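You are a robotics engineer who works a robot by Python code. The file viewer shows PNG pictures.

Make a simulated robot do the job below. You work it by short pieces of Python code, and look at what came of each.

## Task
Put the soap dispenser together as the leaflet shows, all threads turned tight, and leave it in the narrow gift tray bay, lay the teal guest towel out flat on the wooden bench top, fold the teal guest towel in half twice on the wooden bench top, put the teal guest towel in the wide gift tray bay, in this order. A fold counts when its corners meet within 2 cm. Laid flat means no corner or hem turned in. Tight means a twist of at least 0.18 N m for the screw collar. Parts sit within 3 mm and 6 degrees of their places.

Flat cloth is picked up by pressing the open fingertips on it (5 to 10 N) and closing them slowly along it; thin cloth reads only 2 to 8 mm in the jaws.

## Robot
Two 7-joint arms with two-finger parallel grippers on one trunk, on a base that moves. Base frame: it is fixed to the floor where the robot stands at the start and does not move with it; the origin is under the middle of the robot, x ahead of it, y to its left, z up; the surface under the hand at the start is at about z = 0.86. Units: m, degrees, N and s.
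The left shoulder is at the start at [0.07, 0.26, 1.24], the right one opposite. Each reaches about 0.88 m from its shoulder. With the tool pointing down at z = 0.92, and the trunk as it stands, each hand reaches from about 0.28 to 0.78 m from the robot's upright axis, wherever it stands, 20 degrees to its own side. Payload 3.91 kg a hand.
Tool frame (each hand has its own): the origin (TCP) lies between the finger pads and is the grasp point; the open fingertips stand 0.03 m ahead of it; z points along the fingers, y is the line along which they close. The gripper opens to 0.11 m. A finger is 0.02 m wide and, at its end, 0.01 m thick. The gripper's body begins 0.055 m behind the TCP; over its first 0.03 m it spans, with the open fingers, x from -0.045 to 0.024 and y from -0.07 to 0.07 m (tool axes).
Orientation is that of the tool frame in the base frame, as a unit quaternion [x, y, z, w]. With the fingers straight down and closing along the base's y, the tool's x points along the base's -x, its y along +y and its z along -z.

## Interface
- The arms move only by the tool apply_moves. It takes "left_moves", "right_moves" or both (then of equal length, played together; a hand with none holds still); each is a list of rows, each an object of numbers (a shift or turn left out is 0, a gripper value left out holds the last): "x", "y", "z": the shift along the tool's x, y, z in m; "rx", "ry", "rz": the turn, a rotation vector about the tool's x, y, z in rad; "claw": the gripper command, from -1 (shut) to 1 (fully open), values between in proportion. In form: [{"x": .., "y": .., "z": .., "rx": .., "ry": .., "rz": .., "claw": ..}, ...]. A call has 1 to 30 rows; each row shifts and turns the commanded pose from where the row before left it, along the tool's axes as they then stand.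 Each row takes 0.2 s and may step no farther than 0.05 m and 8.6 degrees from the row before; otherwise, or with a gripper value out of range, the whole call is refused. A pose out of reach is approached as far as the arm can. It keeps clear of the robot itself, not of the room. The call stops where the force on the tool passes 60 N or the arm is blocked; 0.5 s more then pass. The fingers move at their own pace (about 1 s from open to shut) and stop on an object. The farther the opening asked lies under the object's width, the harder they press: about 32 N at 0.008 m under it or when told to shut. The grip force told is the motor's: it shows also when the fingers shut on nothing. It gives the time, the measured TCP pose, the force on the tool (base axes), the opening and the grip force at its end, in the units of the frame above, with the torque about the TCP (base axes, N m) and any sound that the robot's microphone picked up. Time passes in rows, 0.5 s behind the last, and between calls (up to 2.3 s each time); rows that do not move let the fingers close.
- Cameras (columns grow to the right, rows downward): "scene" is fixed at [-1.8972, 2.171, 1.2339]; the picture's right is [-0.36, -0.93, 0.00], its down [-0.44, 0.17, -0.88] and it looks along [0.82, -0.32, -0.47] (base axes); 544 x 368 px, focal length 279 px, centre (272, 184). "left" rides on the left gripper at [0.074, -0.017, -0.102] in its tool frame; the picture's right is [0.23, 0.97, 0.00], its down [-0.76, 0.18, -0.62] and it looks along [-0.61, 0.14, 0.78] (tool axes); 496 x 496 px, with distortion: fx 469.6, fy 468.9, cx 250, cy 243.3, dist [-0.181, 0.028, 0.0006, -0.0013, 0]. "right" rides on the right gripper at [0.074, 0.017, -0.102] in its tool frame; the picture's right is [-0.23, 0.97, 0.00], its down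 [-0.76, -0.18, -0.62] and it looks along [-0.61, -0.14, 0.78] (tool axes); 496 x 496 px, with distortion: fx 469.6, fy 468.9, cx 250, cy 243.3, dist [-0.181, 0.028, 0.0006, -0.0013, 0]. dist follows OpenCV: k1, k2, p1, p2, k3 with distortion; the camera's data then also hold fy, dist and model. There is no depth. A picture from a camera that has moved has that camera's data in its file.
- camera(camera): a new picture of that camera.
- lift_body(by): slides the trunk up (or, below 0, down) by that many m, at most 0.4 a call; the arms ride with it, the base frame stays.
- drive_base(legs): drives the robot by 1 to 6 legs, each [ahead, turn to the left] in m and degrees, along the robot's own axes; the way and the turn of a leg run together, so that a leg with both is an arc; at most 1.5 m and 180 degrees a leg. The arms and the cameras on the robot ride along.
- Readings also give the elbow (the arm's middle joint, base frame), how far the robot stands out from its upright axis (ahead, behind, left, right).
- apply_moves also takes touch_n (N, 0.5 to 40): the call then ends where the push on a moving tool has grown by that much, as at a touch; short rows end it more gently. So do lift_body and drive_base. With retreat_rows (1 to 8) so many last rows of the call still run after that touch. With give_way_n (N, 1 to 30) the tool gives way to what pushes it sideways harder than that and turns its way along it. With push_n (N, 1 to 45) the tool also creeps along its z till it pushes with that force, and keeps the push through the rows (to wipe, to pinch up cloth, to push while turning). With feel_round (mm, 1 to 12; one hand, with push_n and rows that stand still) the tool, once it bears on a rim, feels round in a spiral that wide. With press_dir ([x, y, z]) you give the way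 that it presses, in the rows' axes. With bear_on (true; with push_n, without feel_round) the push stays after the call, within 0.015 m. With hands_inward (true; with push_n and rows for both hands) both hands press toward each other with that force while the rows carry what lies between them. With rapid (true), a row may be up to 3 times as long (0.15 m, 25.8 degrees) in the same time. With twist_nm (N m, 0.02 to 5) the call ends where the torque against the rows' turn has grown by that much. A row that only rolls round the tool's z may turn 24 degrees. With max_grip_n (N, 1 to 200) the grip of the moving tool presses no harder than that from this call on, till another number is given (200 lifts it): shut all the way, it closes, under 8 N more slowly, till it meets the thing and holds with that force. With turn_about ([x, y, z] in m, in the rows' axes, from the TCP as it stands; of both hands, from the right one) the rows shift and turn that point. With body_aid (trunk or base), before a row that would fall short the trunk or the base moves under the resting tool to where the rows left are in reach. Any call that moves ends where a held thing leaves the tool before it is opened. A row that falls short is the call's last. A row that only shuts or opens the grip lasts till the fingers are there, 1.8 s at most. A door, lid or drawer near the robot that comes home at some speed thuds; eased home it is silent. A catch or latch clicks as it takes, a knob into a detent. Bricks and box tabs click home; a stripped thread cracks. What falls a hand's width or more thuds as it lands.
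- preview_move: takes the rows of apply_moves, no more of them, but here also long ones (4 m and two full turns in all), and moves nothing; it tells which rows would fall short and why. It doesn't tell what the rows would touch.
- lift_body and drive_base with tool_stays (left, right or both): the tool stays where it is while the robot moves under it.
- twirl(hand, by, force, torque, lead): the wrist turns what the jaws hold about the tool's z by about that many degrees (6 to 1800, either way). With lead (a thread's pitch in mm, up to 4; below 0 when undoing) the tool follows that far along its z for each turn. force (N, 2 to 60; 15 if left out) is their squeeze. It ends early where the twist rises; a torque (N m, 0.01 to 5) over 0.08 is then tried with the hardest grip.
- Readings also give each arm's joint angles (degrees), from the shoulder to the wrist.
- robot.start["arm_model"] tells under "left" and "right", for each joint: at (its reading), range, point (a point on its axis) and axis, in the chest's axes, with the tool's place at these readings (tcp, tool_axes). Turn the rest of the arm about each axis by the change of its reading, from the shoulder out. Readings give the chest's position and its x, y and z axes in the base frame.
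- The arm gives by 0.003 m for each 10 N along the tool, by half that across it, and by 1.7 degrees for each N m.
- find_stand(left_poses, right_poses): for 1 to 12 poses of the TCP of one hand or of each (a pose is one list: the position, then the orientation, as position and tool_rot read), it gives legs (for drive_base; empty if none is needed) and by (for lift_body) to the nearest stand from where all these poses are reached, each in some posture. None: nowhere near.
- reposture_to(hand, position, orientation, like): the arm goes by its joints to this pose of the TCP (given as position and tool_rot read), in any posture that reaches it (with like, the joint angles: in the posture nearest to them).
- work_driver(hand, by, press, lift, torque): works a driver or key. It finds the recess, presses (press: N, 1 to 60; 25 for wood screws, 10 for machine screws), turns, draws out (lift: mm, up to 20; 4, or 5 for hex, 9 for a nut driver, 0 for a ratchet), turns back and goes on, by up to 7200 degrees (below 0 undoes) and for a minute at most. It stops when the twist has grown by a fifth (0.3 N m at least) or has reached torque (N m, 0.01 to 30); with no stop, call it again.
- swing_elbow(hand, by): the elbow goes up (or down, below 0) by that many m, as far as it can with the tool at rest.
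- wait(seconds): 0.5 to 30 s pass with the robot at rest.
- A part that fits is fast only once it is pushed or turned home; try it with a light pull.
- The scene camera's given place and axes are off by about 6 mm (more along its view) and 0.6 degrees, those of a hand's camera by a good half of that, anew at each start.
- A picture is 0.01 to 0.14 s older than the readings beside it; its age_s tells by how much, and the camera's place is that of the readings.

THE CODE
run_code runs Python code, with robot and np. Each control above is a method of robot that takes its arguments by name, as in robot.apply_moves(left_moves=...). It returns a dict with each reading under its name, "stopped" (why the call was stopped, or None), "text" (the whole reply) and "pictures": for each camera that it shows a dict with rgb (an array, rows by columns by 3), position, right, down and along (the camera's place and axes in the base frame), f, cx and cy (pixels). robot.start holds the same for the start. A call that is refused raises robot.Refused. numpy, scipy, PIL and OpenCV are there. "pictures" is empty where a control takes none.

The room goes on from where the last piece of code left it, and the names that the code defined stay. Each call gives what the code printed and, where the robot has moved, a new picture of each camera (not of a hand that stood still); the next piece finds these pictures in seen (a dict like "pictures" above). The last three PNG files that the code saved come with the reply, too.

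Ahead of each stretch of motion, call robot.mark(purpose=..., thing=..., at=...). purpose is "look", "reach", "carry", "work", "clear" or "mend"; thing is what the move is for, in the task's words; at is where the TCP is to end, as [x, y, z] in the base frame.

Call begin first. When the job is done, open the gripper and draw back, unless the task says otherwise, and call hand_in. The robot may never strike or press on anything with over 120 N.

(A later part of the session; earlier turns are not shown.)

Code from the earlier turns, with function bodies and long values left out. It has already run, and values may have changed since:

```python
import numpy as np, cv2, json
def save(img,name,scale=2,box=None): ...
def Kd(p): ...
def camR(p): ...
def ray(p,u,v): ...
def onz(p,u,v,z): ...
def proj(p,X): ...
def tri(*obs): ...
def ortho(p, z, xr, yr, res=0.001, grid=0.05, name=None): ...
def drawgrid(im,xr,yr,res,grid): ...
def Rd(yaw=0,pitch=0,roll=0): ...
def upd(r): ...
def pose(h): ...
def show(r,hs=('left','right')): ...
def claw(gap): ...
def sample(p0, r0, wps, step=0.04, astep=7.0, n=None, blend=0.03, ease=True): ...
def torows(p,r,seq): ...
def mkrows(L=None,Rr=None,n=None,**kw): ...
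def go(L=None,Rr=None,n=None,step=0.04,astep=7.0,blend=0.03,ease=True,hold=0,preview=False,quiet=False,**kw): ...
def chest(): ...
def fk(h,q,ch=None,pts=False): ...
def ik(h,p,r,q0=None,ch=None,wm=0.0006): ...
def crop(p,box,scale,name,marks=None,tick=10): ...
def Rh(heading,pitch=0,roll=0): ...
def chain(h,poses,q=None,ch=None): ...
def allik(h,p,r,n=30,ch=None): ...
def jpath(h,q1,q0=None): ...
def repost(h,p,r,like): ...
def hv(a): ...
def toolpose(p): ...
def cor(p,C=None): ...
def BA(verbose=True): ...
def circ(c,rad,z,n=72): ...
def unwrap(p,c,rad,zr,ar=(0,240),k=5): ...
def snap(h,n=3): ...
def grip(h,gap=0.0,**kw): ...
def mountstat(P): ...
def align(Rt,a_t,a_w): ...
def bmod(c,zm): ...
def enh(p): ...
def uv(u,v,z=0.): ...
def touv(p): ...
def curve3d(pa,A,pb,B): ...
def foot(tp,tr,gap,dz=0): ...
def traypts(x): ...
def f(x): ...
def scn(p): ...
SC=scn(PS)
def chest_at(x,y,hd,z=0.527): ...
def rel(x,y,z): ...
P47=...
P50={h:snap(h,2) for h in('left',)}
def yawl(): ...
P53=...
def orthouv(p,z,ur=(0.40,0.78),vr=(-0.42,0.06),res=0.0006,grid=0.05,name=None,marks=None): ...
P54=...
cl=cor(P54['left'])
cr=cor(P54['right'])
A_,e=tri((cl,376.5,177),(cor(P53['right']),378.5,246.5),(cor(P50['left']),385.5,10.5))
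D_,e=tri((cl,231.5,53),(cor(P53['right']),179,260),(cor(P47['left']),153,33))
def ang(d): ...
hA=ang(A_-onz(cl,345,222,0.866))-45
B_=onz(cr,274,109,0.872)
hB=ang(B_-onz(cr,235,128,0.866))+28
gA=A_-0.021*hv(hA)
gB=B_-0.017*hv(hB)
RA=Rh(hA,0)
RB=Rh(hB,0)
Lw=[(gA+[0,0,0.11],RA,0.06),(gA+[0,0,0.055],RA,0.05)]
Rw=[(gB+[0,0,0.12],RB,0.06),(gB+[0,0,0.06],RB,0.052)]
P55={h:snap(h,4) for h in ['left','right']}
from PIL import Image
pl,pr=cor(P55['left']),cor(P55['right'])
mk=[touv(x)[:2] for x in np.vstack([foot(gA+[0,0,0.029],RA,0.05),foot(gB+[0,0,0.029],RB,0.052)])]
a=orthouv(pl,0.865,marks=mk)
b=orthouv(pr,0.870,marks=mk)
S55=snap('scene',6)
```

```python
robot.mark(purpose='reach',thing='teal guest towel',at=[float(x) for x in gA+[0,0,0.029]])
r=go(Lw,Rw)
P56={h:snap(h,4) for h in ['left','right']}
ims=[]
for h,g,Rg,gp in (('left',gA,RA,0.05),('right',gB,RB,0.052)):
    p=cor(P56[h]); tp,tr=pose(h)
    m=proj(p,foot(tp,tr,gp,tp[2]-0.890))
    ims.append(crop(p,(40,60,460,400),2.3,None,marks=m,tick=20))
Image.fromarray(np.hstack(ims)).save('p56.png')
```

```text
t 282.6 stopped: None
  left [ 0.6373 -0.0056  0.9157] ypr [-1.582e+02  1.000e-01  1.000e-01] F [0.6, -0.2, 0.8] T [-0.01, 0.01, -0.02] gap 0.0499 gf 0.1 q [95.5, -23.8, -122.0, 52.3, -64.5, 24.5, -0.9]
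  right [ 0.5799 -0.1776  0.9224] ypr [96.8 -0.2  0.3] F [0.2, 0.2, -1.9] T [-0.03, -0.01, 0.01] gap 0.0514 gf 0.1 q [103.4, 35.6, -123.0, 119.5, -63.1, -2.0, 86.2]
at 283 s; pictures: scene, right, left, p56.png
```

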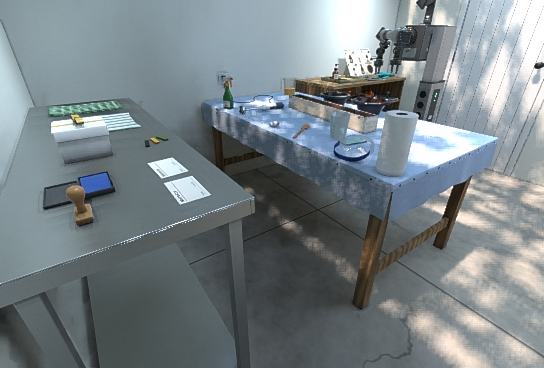

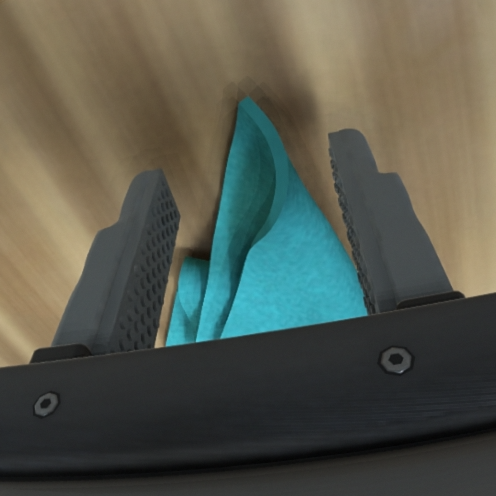

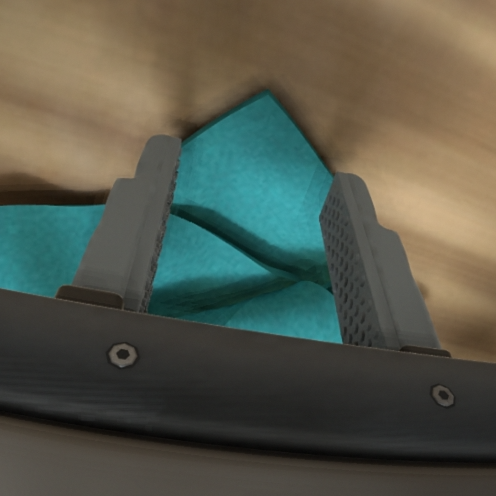

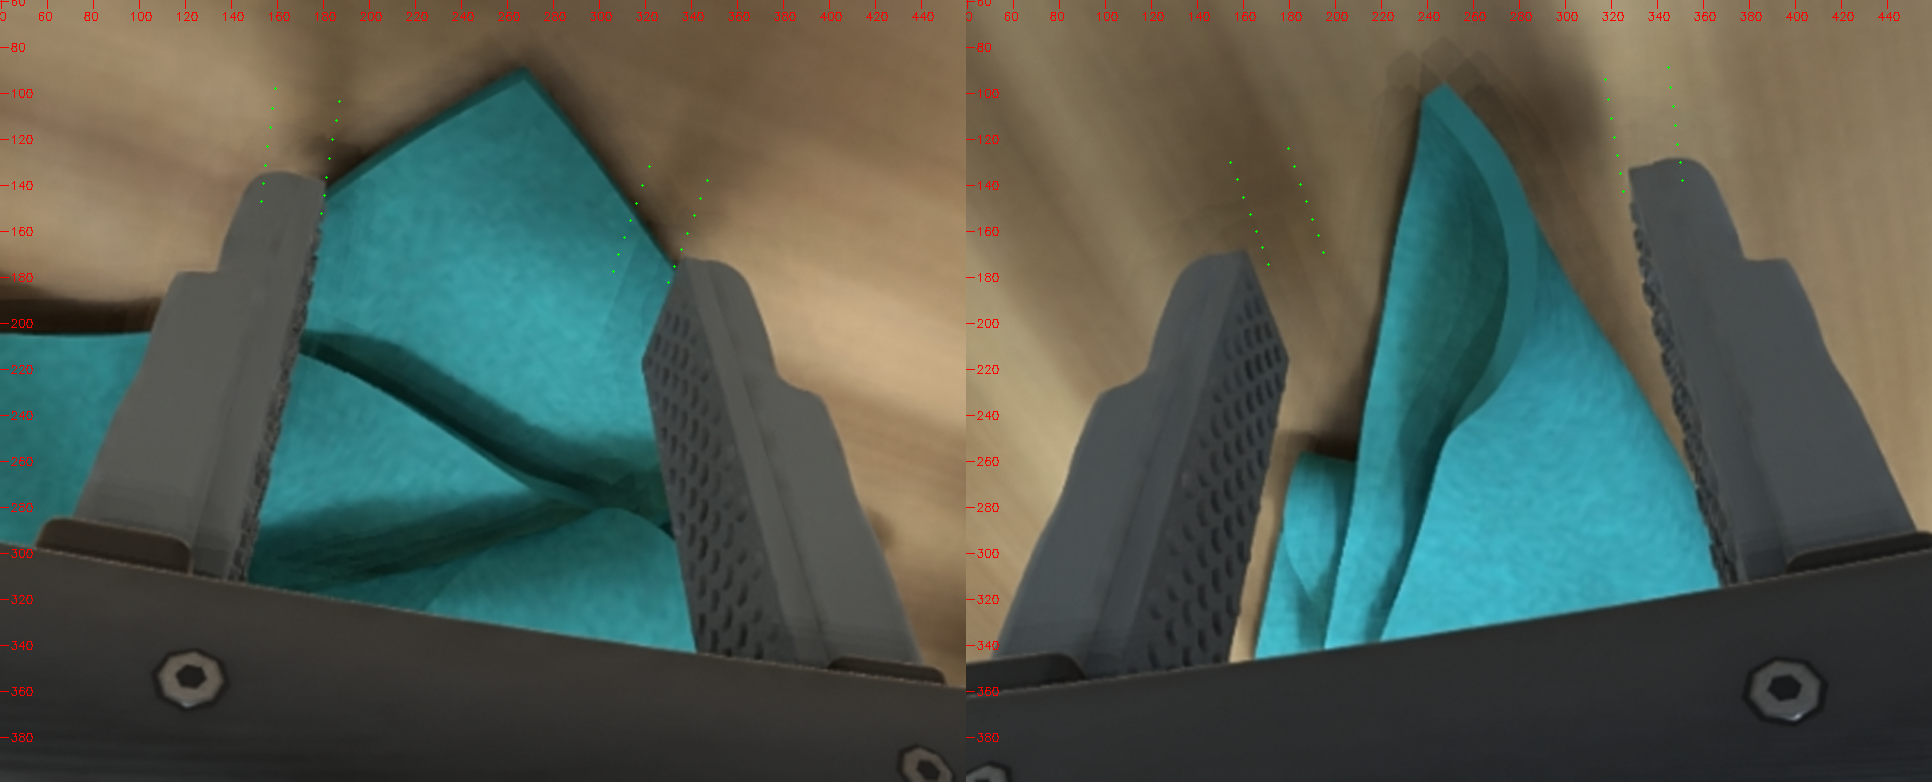

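```python
a=crop(P55['right'],(230,90,300,180),9,None); b=crop(P56['right'],(215,85,300,175),9,None)
Image.fromarray(np.hstack([a,b])).save('b56.png')
X,e=tri((cor(P55['right']),273,110.5),(cor(P56['right']),243,98)); print(touv(X),e)
tp,tr=pose('right'); print(tr.inv().apply(X-tp))
XA=onz(cor(P56['left']),267,93,0.864); tp,tr=pose('left'); print(touv(XA),tr.inv().apply(XA-tp))
```

```text
[ 0.5171 -0.3288  0.8703] [0.0015, 0.0015]
[0.01617042 0.00037423 0.05216353]
[ 0.638  -0.1582  0.864 ] [0.02112555 0.00132657 0.05165284]
at 283 s; pictures: b56.png
```

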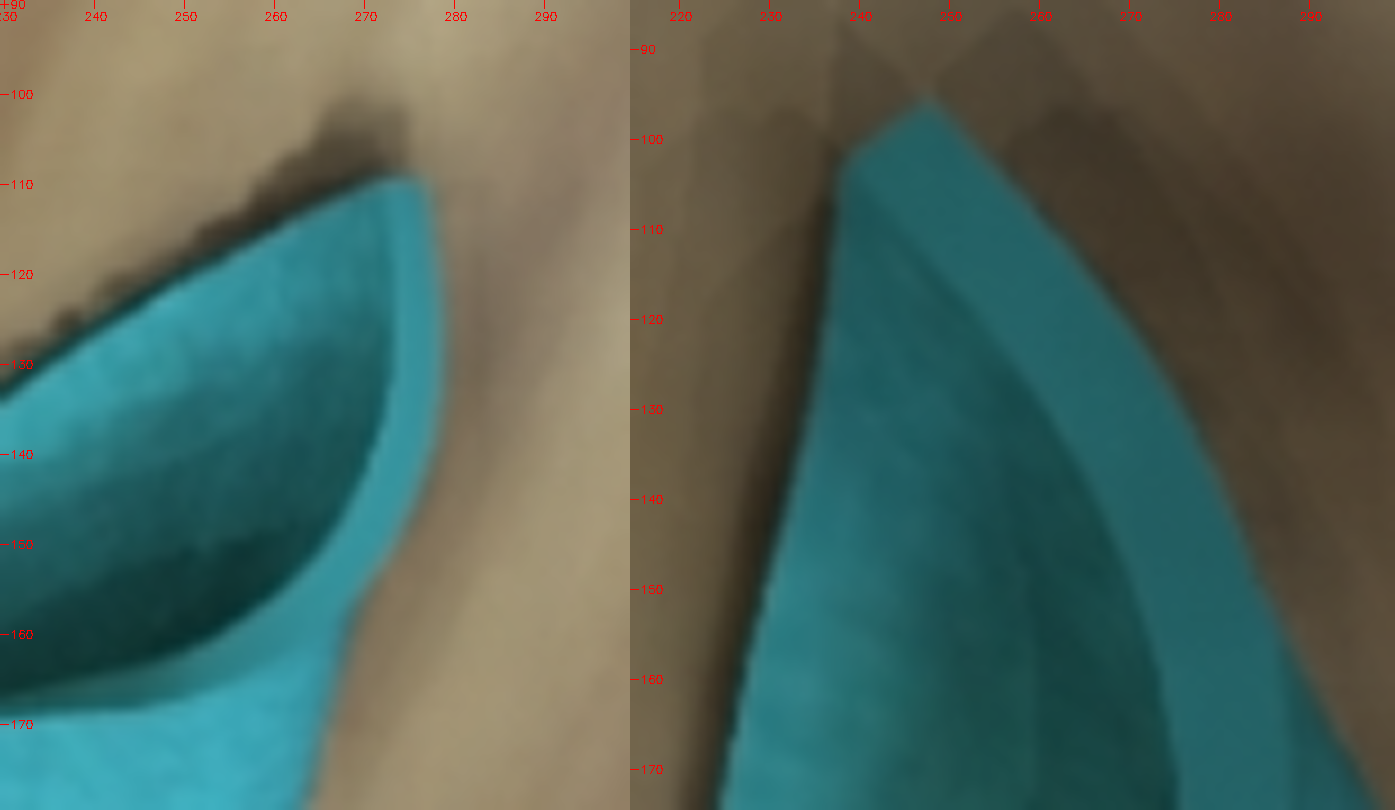

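```python
tl=pose('left')[0].copy(); tr_=pose('right')[0].copy()
tl[2]=0.8905; tr_[2]=0.8905
tr_[:2]-=hv(hB)[:2]*0.002
robot.mark(purpose='reach',thing='teal guest towel',at=[float(x) for x in tl])
r=go([(tl,RA)],[(tr_,RB)],n=4,touch_n=4)
robot.mark(purpose='work',thing='teal guest towel',at=[float(x) for x in tl])
rows=[dict(x=0.0)]*2+[dict(claw=claw(g)) for g in np.linspace(0.044,0.0,8)]+[dict(x=0.0)]*2
r=upd(robot.apply_moves(left_moves=rows,right_moves=rows,push_n=6)); show(r)
```

```text
t 284.7 stopped: stopped in row 4 (left hand): the force on the tool changed by as much as was asked; the commanded pose now lies on the row's line, as far along as the tool got
  left [ 0.6384 -0.0046  0.8928] ypr [-158.1   -0.2    0.4] F [0.2, 0.0, 2.0] T [-0.03, 0.0, -0.02] gap 0.0499 gf 0.2 q [85.5, -23.2, -105.9, 41.3, -76.9, 7.7, -15.2]
  right [ 0.5776 -0.176   0.8898] ypr [97.2  0.2  0.2] F [-0.7, 0.8, -0.5] T [0.03, -0.05, -0.02] gap 0.0514 gf 0.1 q [99.2, 35.0, -124.8, 117.0, -60.1, -5.9, 83.9]
t 298.3 stopped: None
  left [ 0.6366 -0.0044  0.8939] ypr [-158.4   -0.3    0.3] F [-0.2, -2.0, 7.4] T [-0.08, 0.02, 0.04] gap 0.0071 gf 4.2 q [85.4, -23.2, -106.0, 41.3, -77.0, 7.5, -15.2]
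  right [ 0.5785 -0.1775  0.8899] ypr [97.2  0.1 -0.1] F [0.0, -0.7, 5.9] T [-0.03, 0.03, 0.0] gap 0.0032 gf 31.4 q [98.9, 34.8, -124.6, 117.1, -60.3, -6.3, 84.1]
at 298 s; pictures: scene, right, left
```

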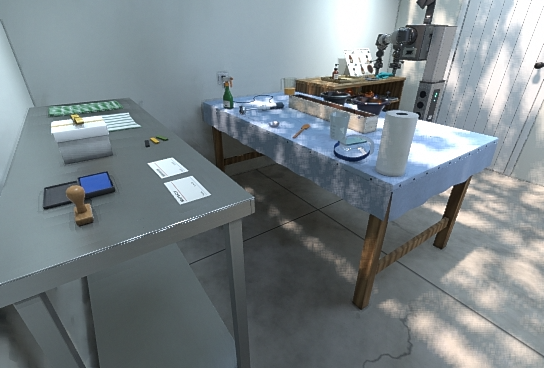

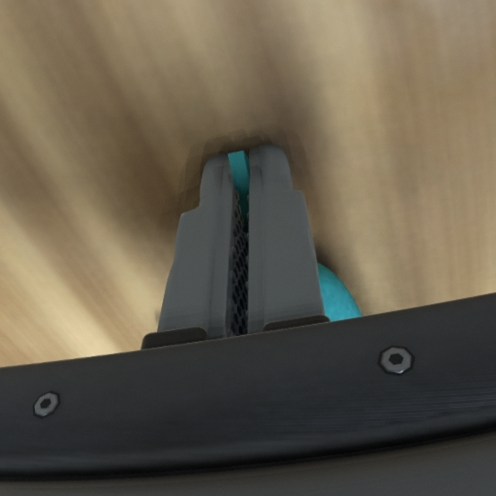

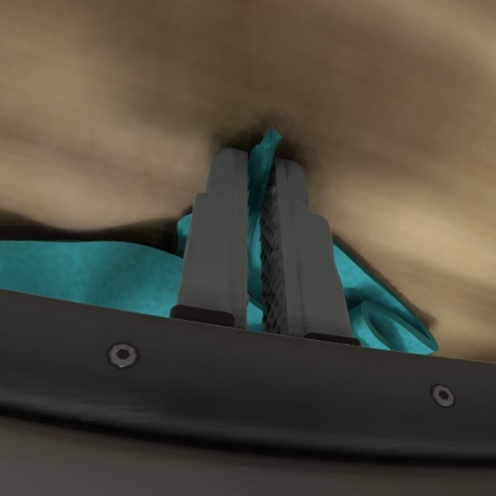

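```python
r=robot.camera(camera='left'); print(r['text'][:1500])
P57={h:snap(h,4) for h in ['left','right']}
a=crop(P57['left'],(160,100,460,380),3.2,None,tick=20); b=crop(P57['right'],(120,100,420,380),3.2,None,tick=20)
Image.fromarray(np.hstack([a,b])).save('p57.png')
```

```text
taken
at 298 s; pictures: p57.png
```

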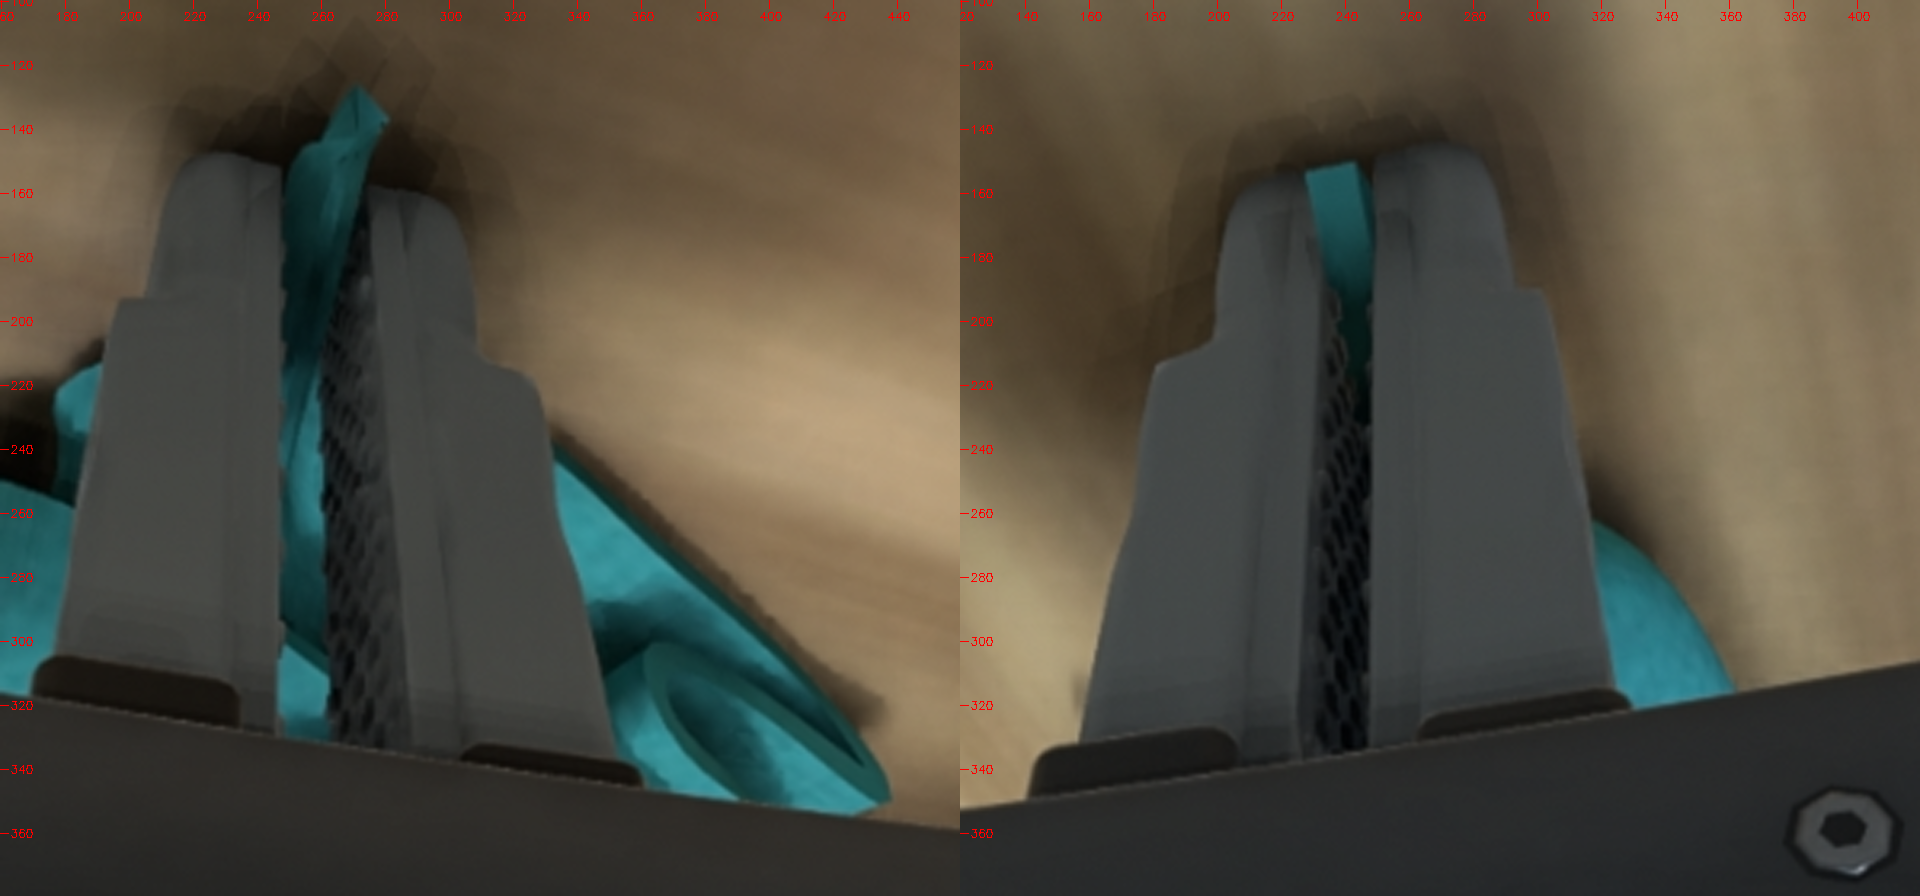

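```python
r=upd(robot.apply_moves(left_moves=[dict(claw=-1.0)],max_grip_n=200)); show(r,['left'])
RL,RR_=Rh(59,0),Rh(-31,0)
Lw=[(uv(0.60,-0.15,0.98),Rh(32,0)),(uv(0.46,-0.04,1.19),RL)]
Rw=[(uv(0.515,-0.315,0.98),Rh(-68,0)),(uv(0.46,-0.33,1.19),RR_)]
rp=go(Lw,Rw,step=0.03,preview=True)
if r['left_gripper_force']>15 and 'every row' in rp['text']:
    robot.mark(purpose='work',thing='teal guest towel',at=[float(x) for x in Lw[-1][0]])
    r=go(Lw,Rw,step=0.03,hold=3)
    P58={h:snap(h,4) for h in ['left','right']}
    Image.fromarray(np.hstack([P58[h]['rgb'] for h in ['left','right']])).resize((1984,992),Image.LANCZOS).save('p58.png')
    S58=snap('scene',6); crop(S58,(320,0,460,110),10,'s58.png')
```

```text
t 298.6 stopped: None
  left [ 0.6366 -0.0044  0.8939] ypr [-158.4   -0.3    0.3] F [-0.8, -0.9, 6.3] T [-0.1, 0.02, 0.01] gap 0.0071 gf 4.1 q [85.4, -23.2, -106.0, 41.3, -77.0, 7.5, -15.2]
14 rows: every row is in reach
at 299 s; pictures: scene
```

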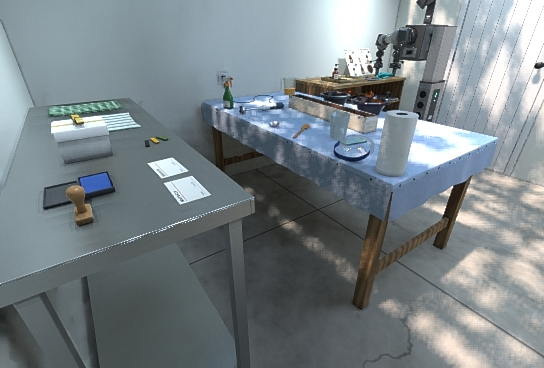

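```python
robot.mark(purpose='work',thing='teal guest towel',at=[float(x) for x in Lw[-1][0]])
L1=[(pose('left')[0]+[0,0,0.004],None,0.0),(uv(0.61,-0.155,0.95),Rh(27,0),0.0)]
R1=[(pose('right')[0]+[0,0,0.004],None,0.0),(uv(0.518,-0.313,0.95),Rh(-76,0),0.0)]
r=go(L1,R1,n=5,blend=0,max_grip_n=200)
```

```text
t 300.2 stopped: None
  left [ 0.6313 -0.004   0.9458] ypr [-152.9    0.2   -0.3] F [0.0, -0.5, -0.7] T [0.02, 0.0, -0.03] gap 0.0071 gf 3.3 q [95.9, -21.3, -111.8, 53.9, -73.7, 18.4, 1.0]
  right [ 0.5776 -0.1779  0.9491] ypr [104.2   0.3   0.2] F [-0.4, 0.0, -0.5] T [0.03, -0.04, -0.05] gap 0.0032 gf 31.9 q [107.1, 36.7, -122.0, 122.0, -64.4, 0.7, 80.4]
at 300 s; pictures: scene, right, left
```

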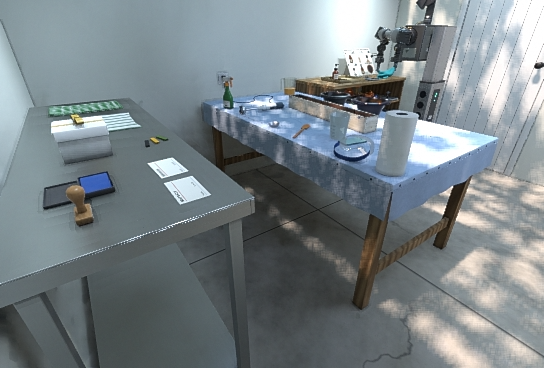

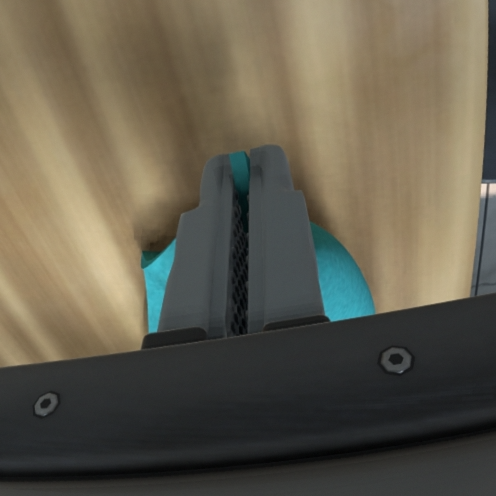

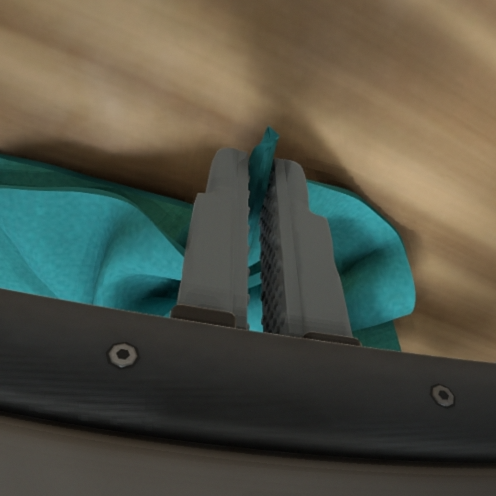

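```python
Lw=[(uv(0.46,-0.04,1.19),RL)]
Rw=[(uv(0.46,-0.33,1.19),RR_)]
rp=go(Lw,Rw,step=0.03,preview=True)
if 'every row' in rp['text']:
    r=go(Lw,Rw,step=0.03,hold=3)
    P58={h:snap(h,4) for h in ['left','right']}
    Image.fromarray(np.hstack([P58[h]['rgb'] for h in ['left','right']])).resize((1984,992),Image.LANCZOS).save('p58.png')
    S58=snap('scene',6); crop(S58,(320,0,460,110),10,'s58.png')
```

```text
12 rows: every row is in reach
t 303.8 stopped: None
  left [0.4548 0.0749 1.1905] ypr [-121.2    0.3   -0. ] F [0.3, -0.5, 0.4] T [0.02, -0.02, -0.09] gap 0.0046 gf 32.1 q [131.2, 4.9, -95.6, 113.3, -69.6, 36.6, 69.1]
  right [ 0.5244 -0.2076  1.1884] ypr [ 1.487e+02 -1.000e-01 -1.000e-01] F [0.8, -0.3, 0.0] T [0.01, -0.03, -0.04] gap 0.0032 gf 31.9 q [143.4, 42.0, -115.4, 131.5, -73.8, 36.6, 40.2]
at 306 s; pictures: scene, right, left, p58.png, s58.png
```

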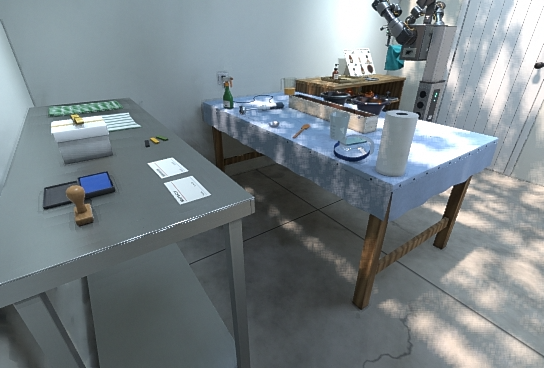

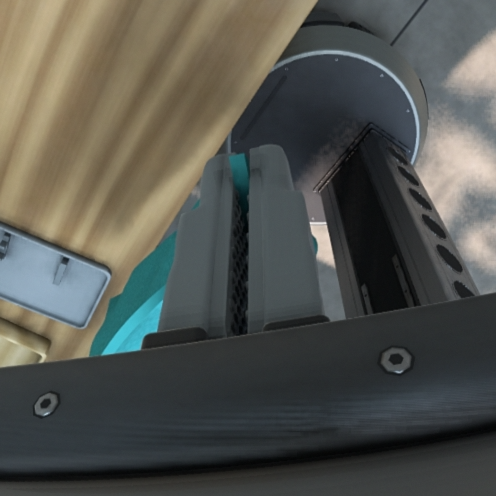

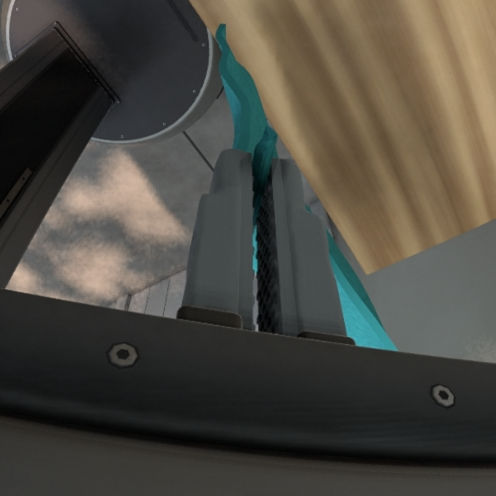

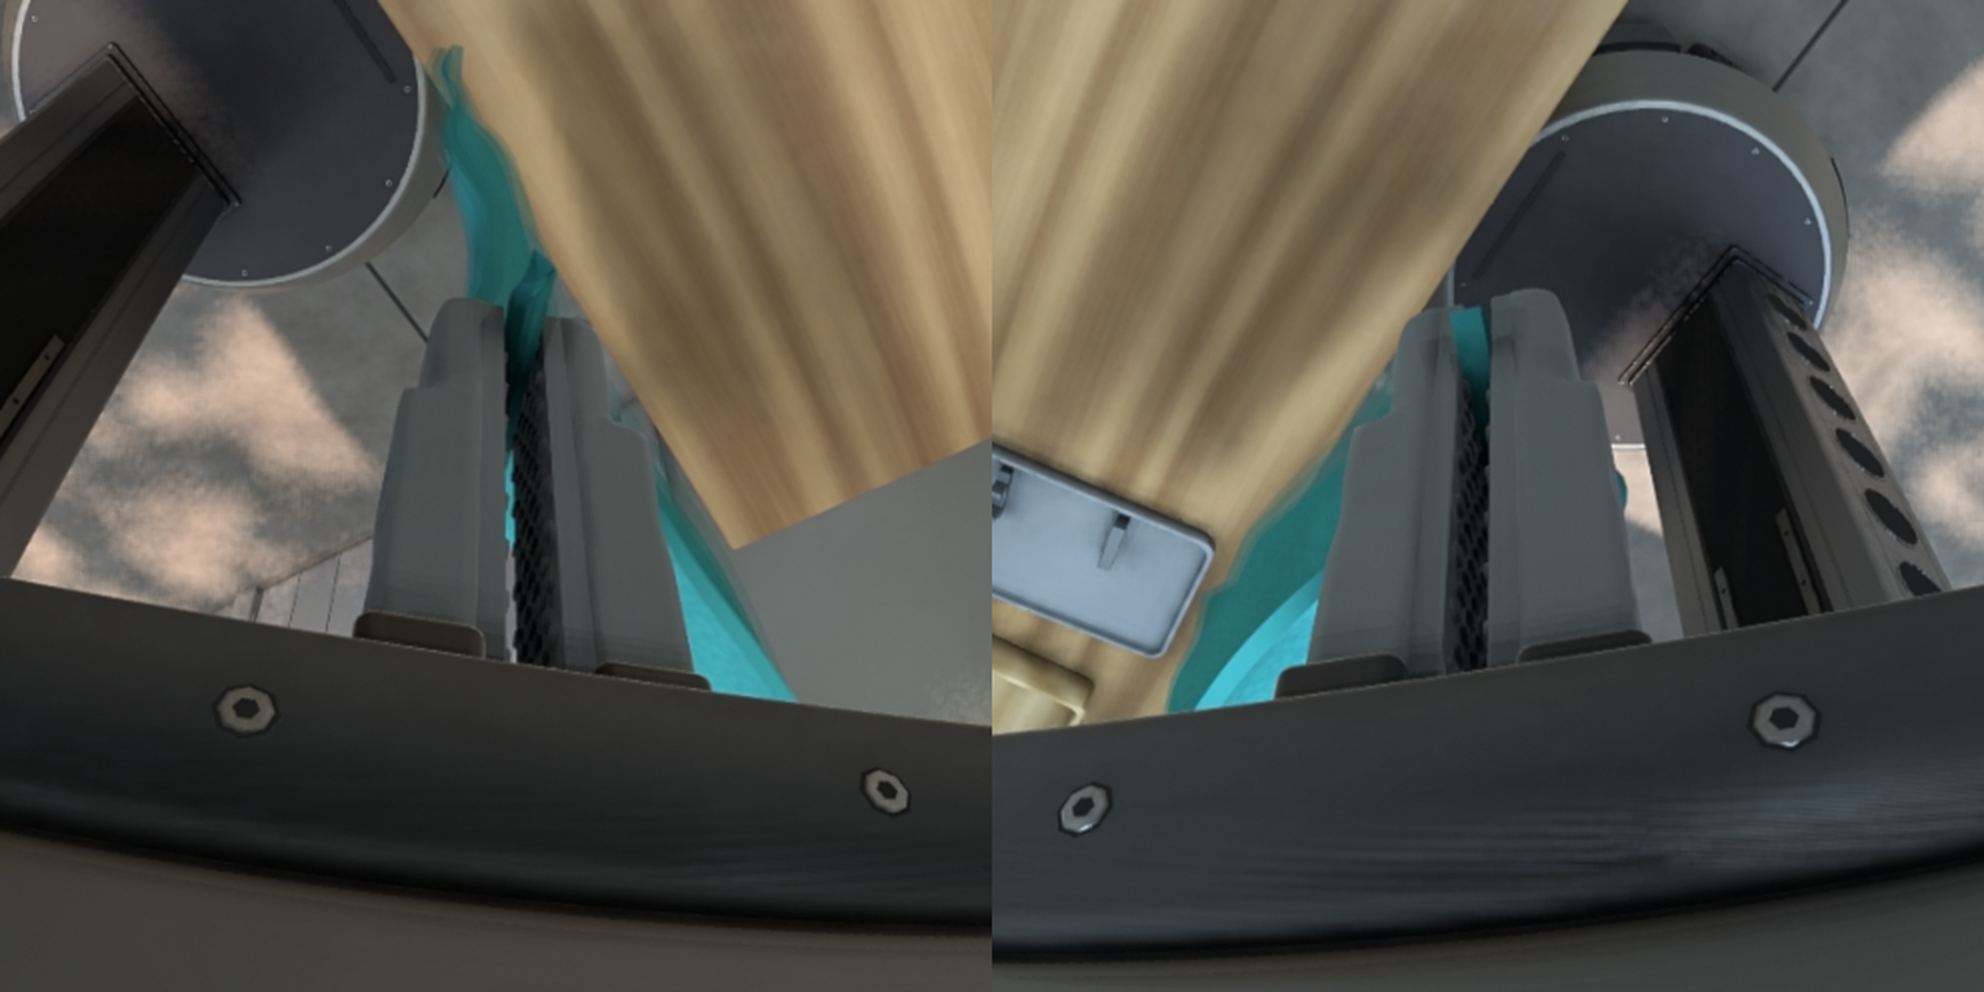

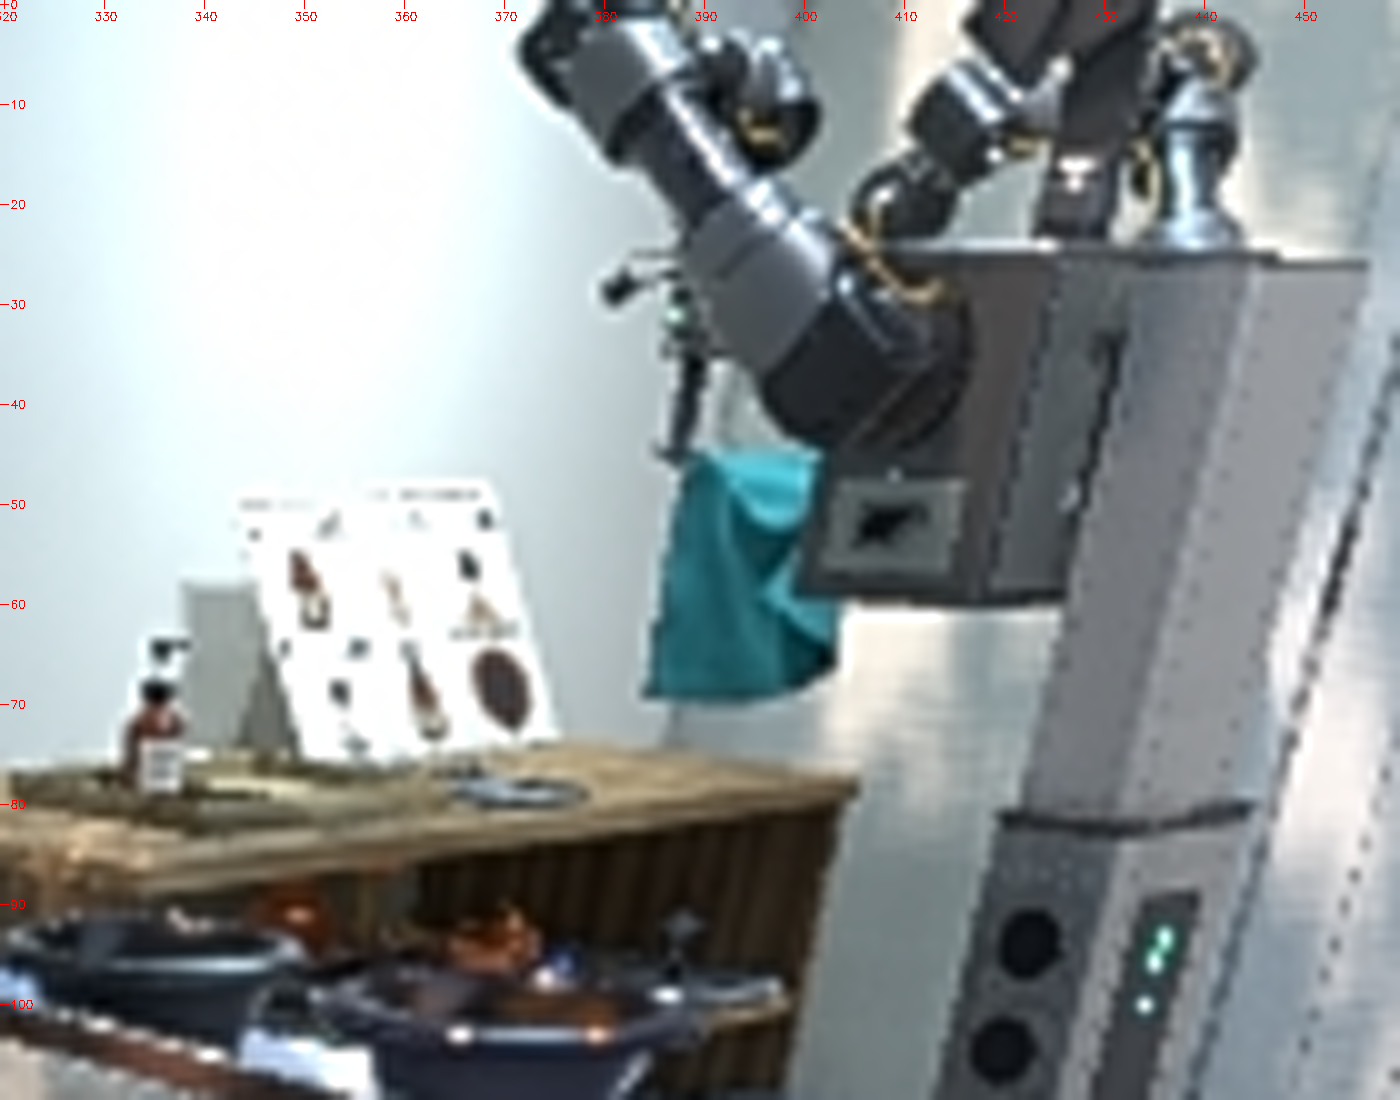

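```python
X,e=tri((cor(P58['left']),224,26),(SC,384,69.0)); print('D',touv(X),e)
robot.mark(purpose='work',thing='teal guest towel',at=[float(x) for x in uv(0.46,-0.012,1.17)])
r=go([(uv(0.46,-0.013,1.18),RL)],[(uv(0.46,-0.357,1.18),RR_)],n=9,ease=False,touch_n=1.8)
print('sep',np.linalg.norm(pose('left')[0]-pose('right')[0]))
P59={h:snap(h,3) for h in ['left','right']}
Image.fromarray(np.hstack([P59[h]['rgb'] for h in ['left','right']])).resize((1984,992),Image.LANCZOS).save('p59.png')
S59=snap('scene',6); crop(S59,(340,20,440,100),12,'s59.png')
```

```text
D [ 0.4426 -0.0285  0.9542] [0.0009, 0.0009]
t 306.9 stopped: stopped in row 4 (left hand): the force on the tool changed by as much as was asked; the commanded pose now lies on the row's line, as far along as the tool got
  left [0.4542 0.0797 1.1886] ypr [-1.212e+02  3.000e-01  1.000e-01] F [-0.3, -0.4, 0.2] T [-0.07, -0.04, -0.08] gap 0.0046 gf 32.1 q [130.7, 5.6, -95.7, 114.3, -69.5, 35.9, 69.3]
  right [ 0.5287 -0.2137  1.1876] ypr [ 1.487e+02 -1.000e-01 -1.000e-01] F [-0.4, 1.9, -0.2] T [0.06, 0.0, -0.08] gap 0.0032 gf 32.1 q [144.0, 42.6, -117.1, 131.3, -73.5, 36.2, 38.8]
sep 0.3027124212846245
at 309 s; pictures: scene, right, left, p59.png, s59.png
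```

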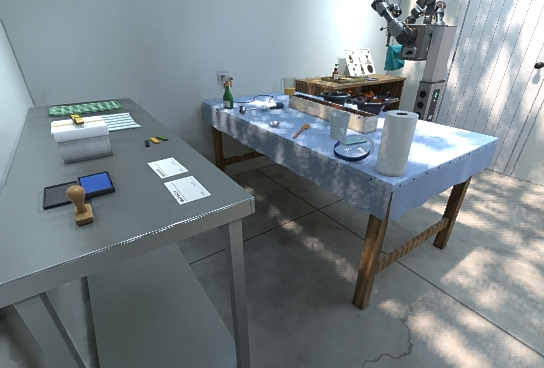

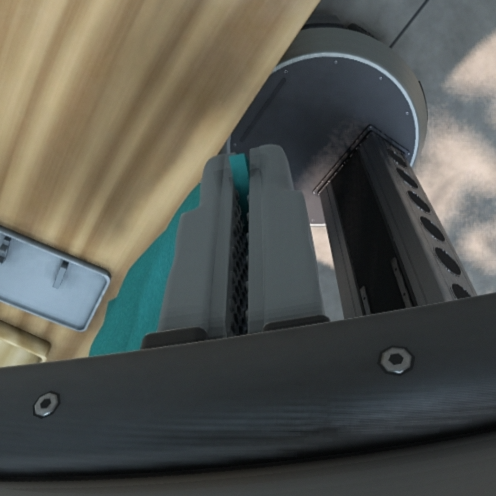

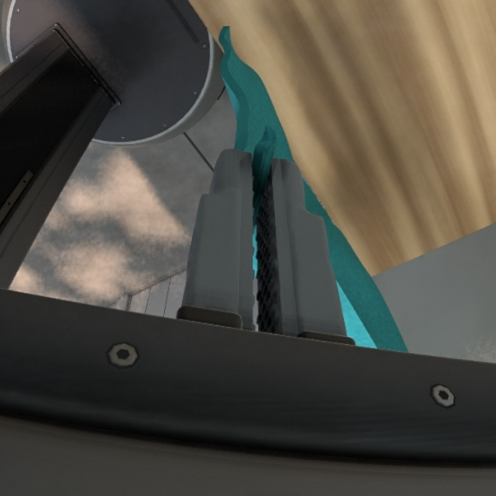

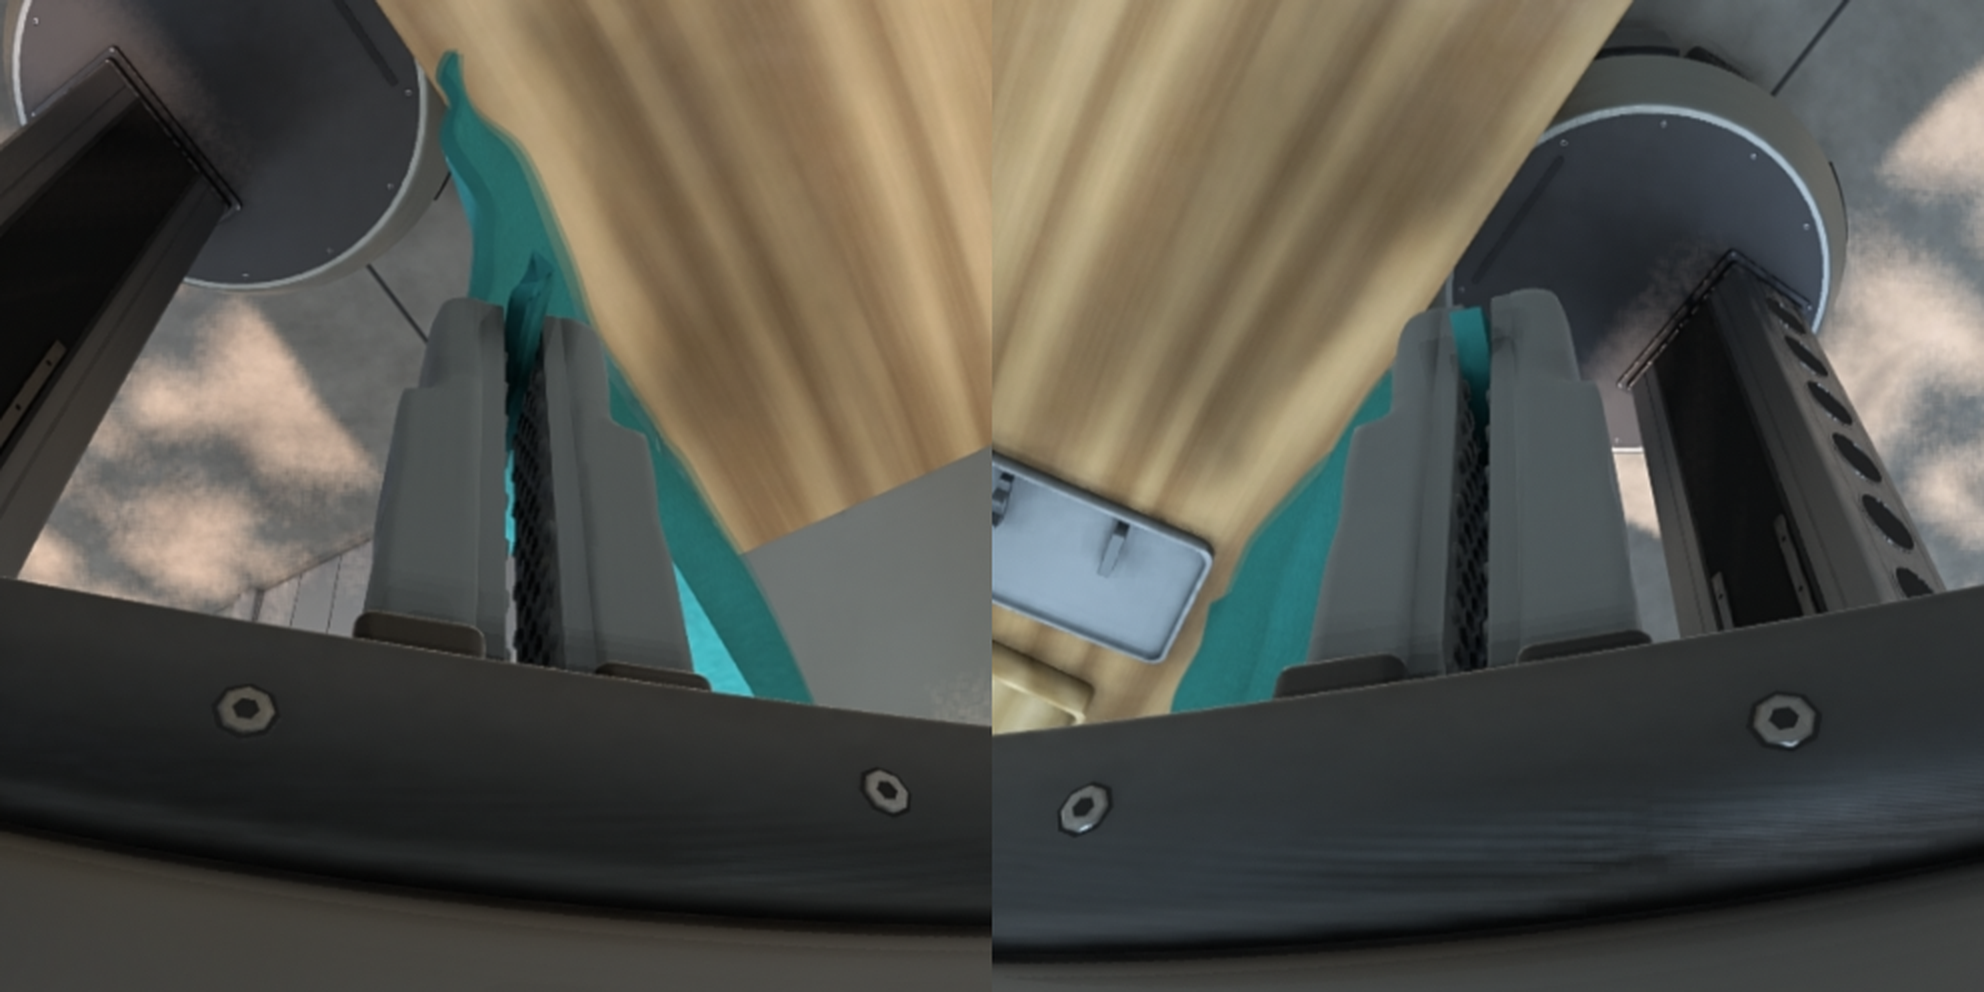

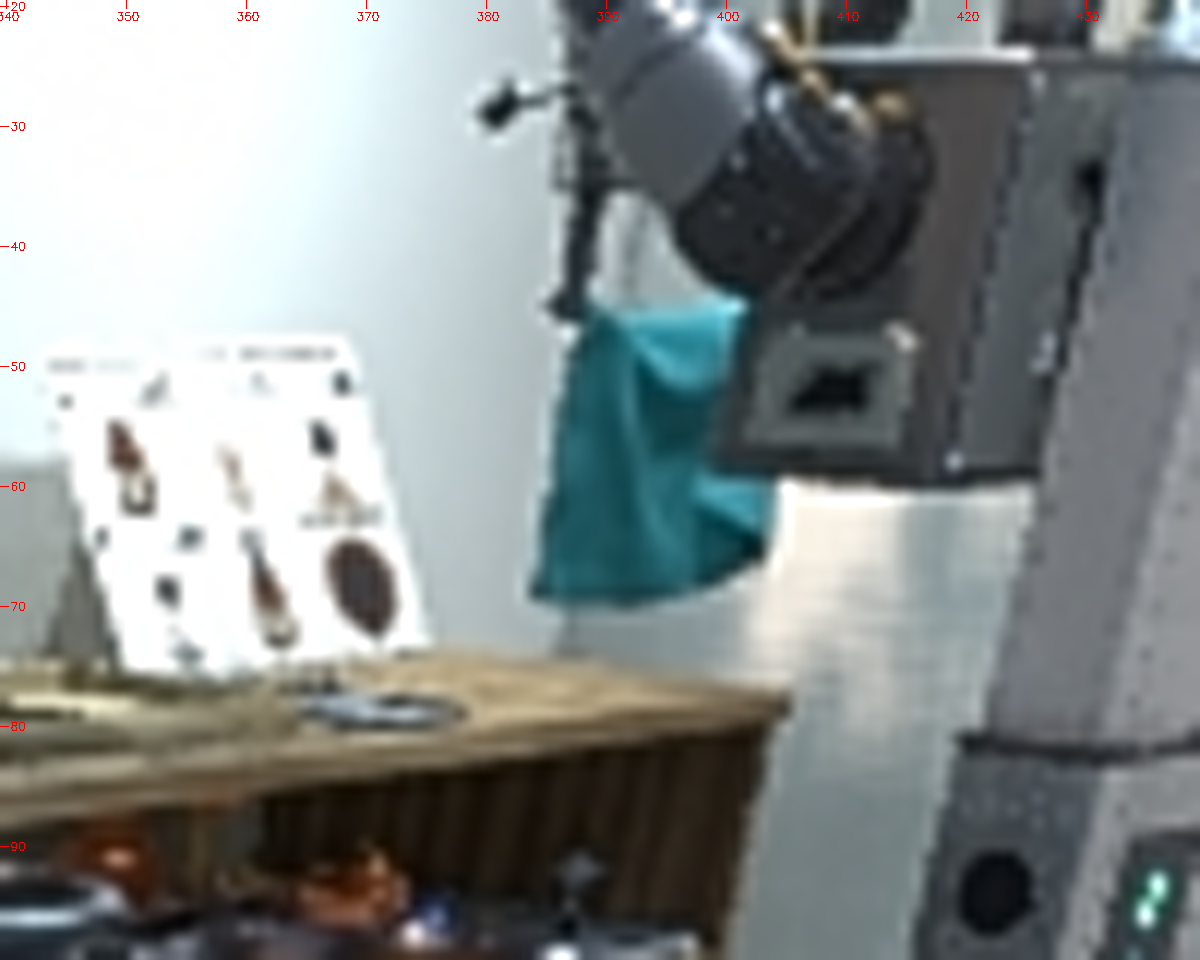

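```python
S59=snap('scene',12)
def rect(c):
    return np.vstack([np.linspace(c[i],c[(i+1)%4],20) for i in range(4)])
c=[uv(0.45,-0.02,1.16),uv(0.45,-0.35,1.16),uv(0.44,-0.35,0.93),uv(0.44,-0.02,0.93)]
m=proj(SC,rect(c))
a=crop(S59,(372,34,416,80),20,None,marks=m,tick=5)
P59={h:snap(h,4) for h in ['left','right']}
b=crop(P59['right'],(60,120,340,380),3.54,None,tick=20)
H=min(a.shape[0],b.shape[0])
Image.fromarray(np.hstack([a[:H],b[:H]])).save('s59b.png')
print(proj(cor(P59['right']),np.array(c)), proj(cor(P59['left']),np.array(c)))
```

```text
[[ 44.86846375 499.83761985]
 [308.5464666  157.83458022]
 [287.92231149  16.6639221 ]
 [117.14224445 292.97997134]] [[208.00551626 166.89142829]
 [461.271497   492.46648833]
 [390.23894872 289.27979656]
 [220.36345469  19.24522045]]
at 311 s; pictures: s59b.png
```

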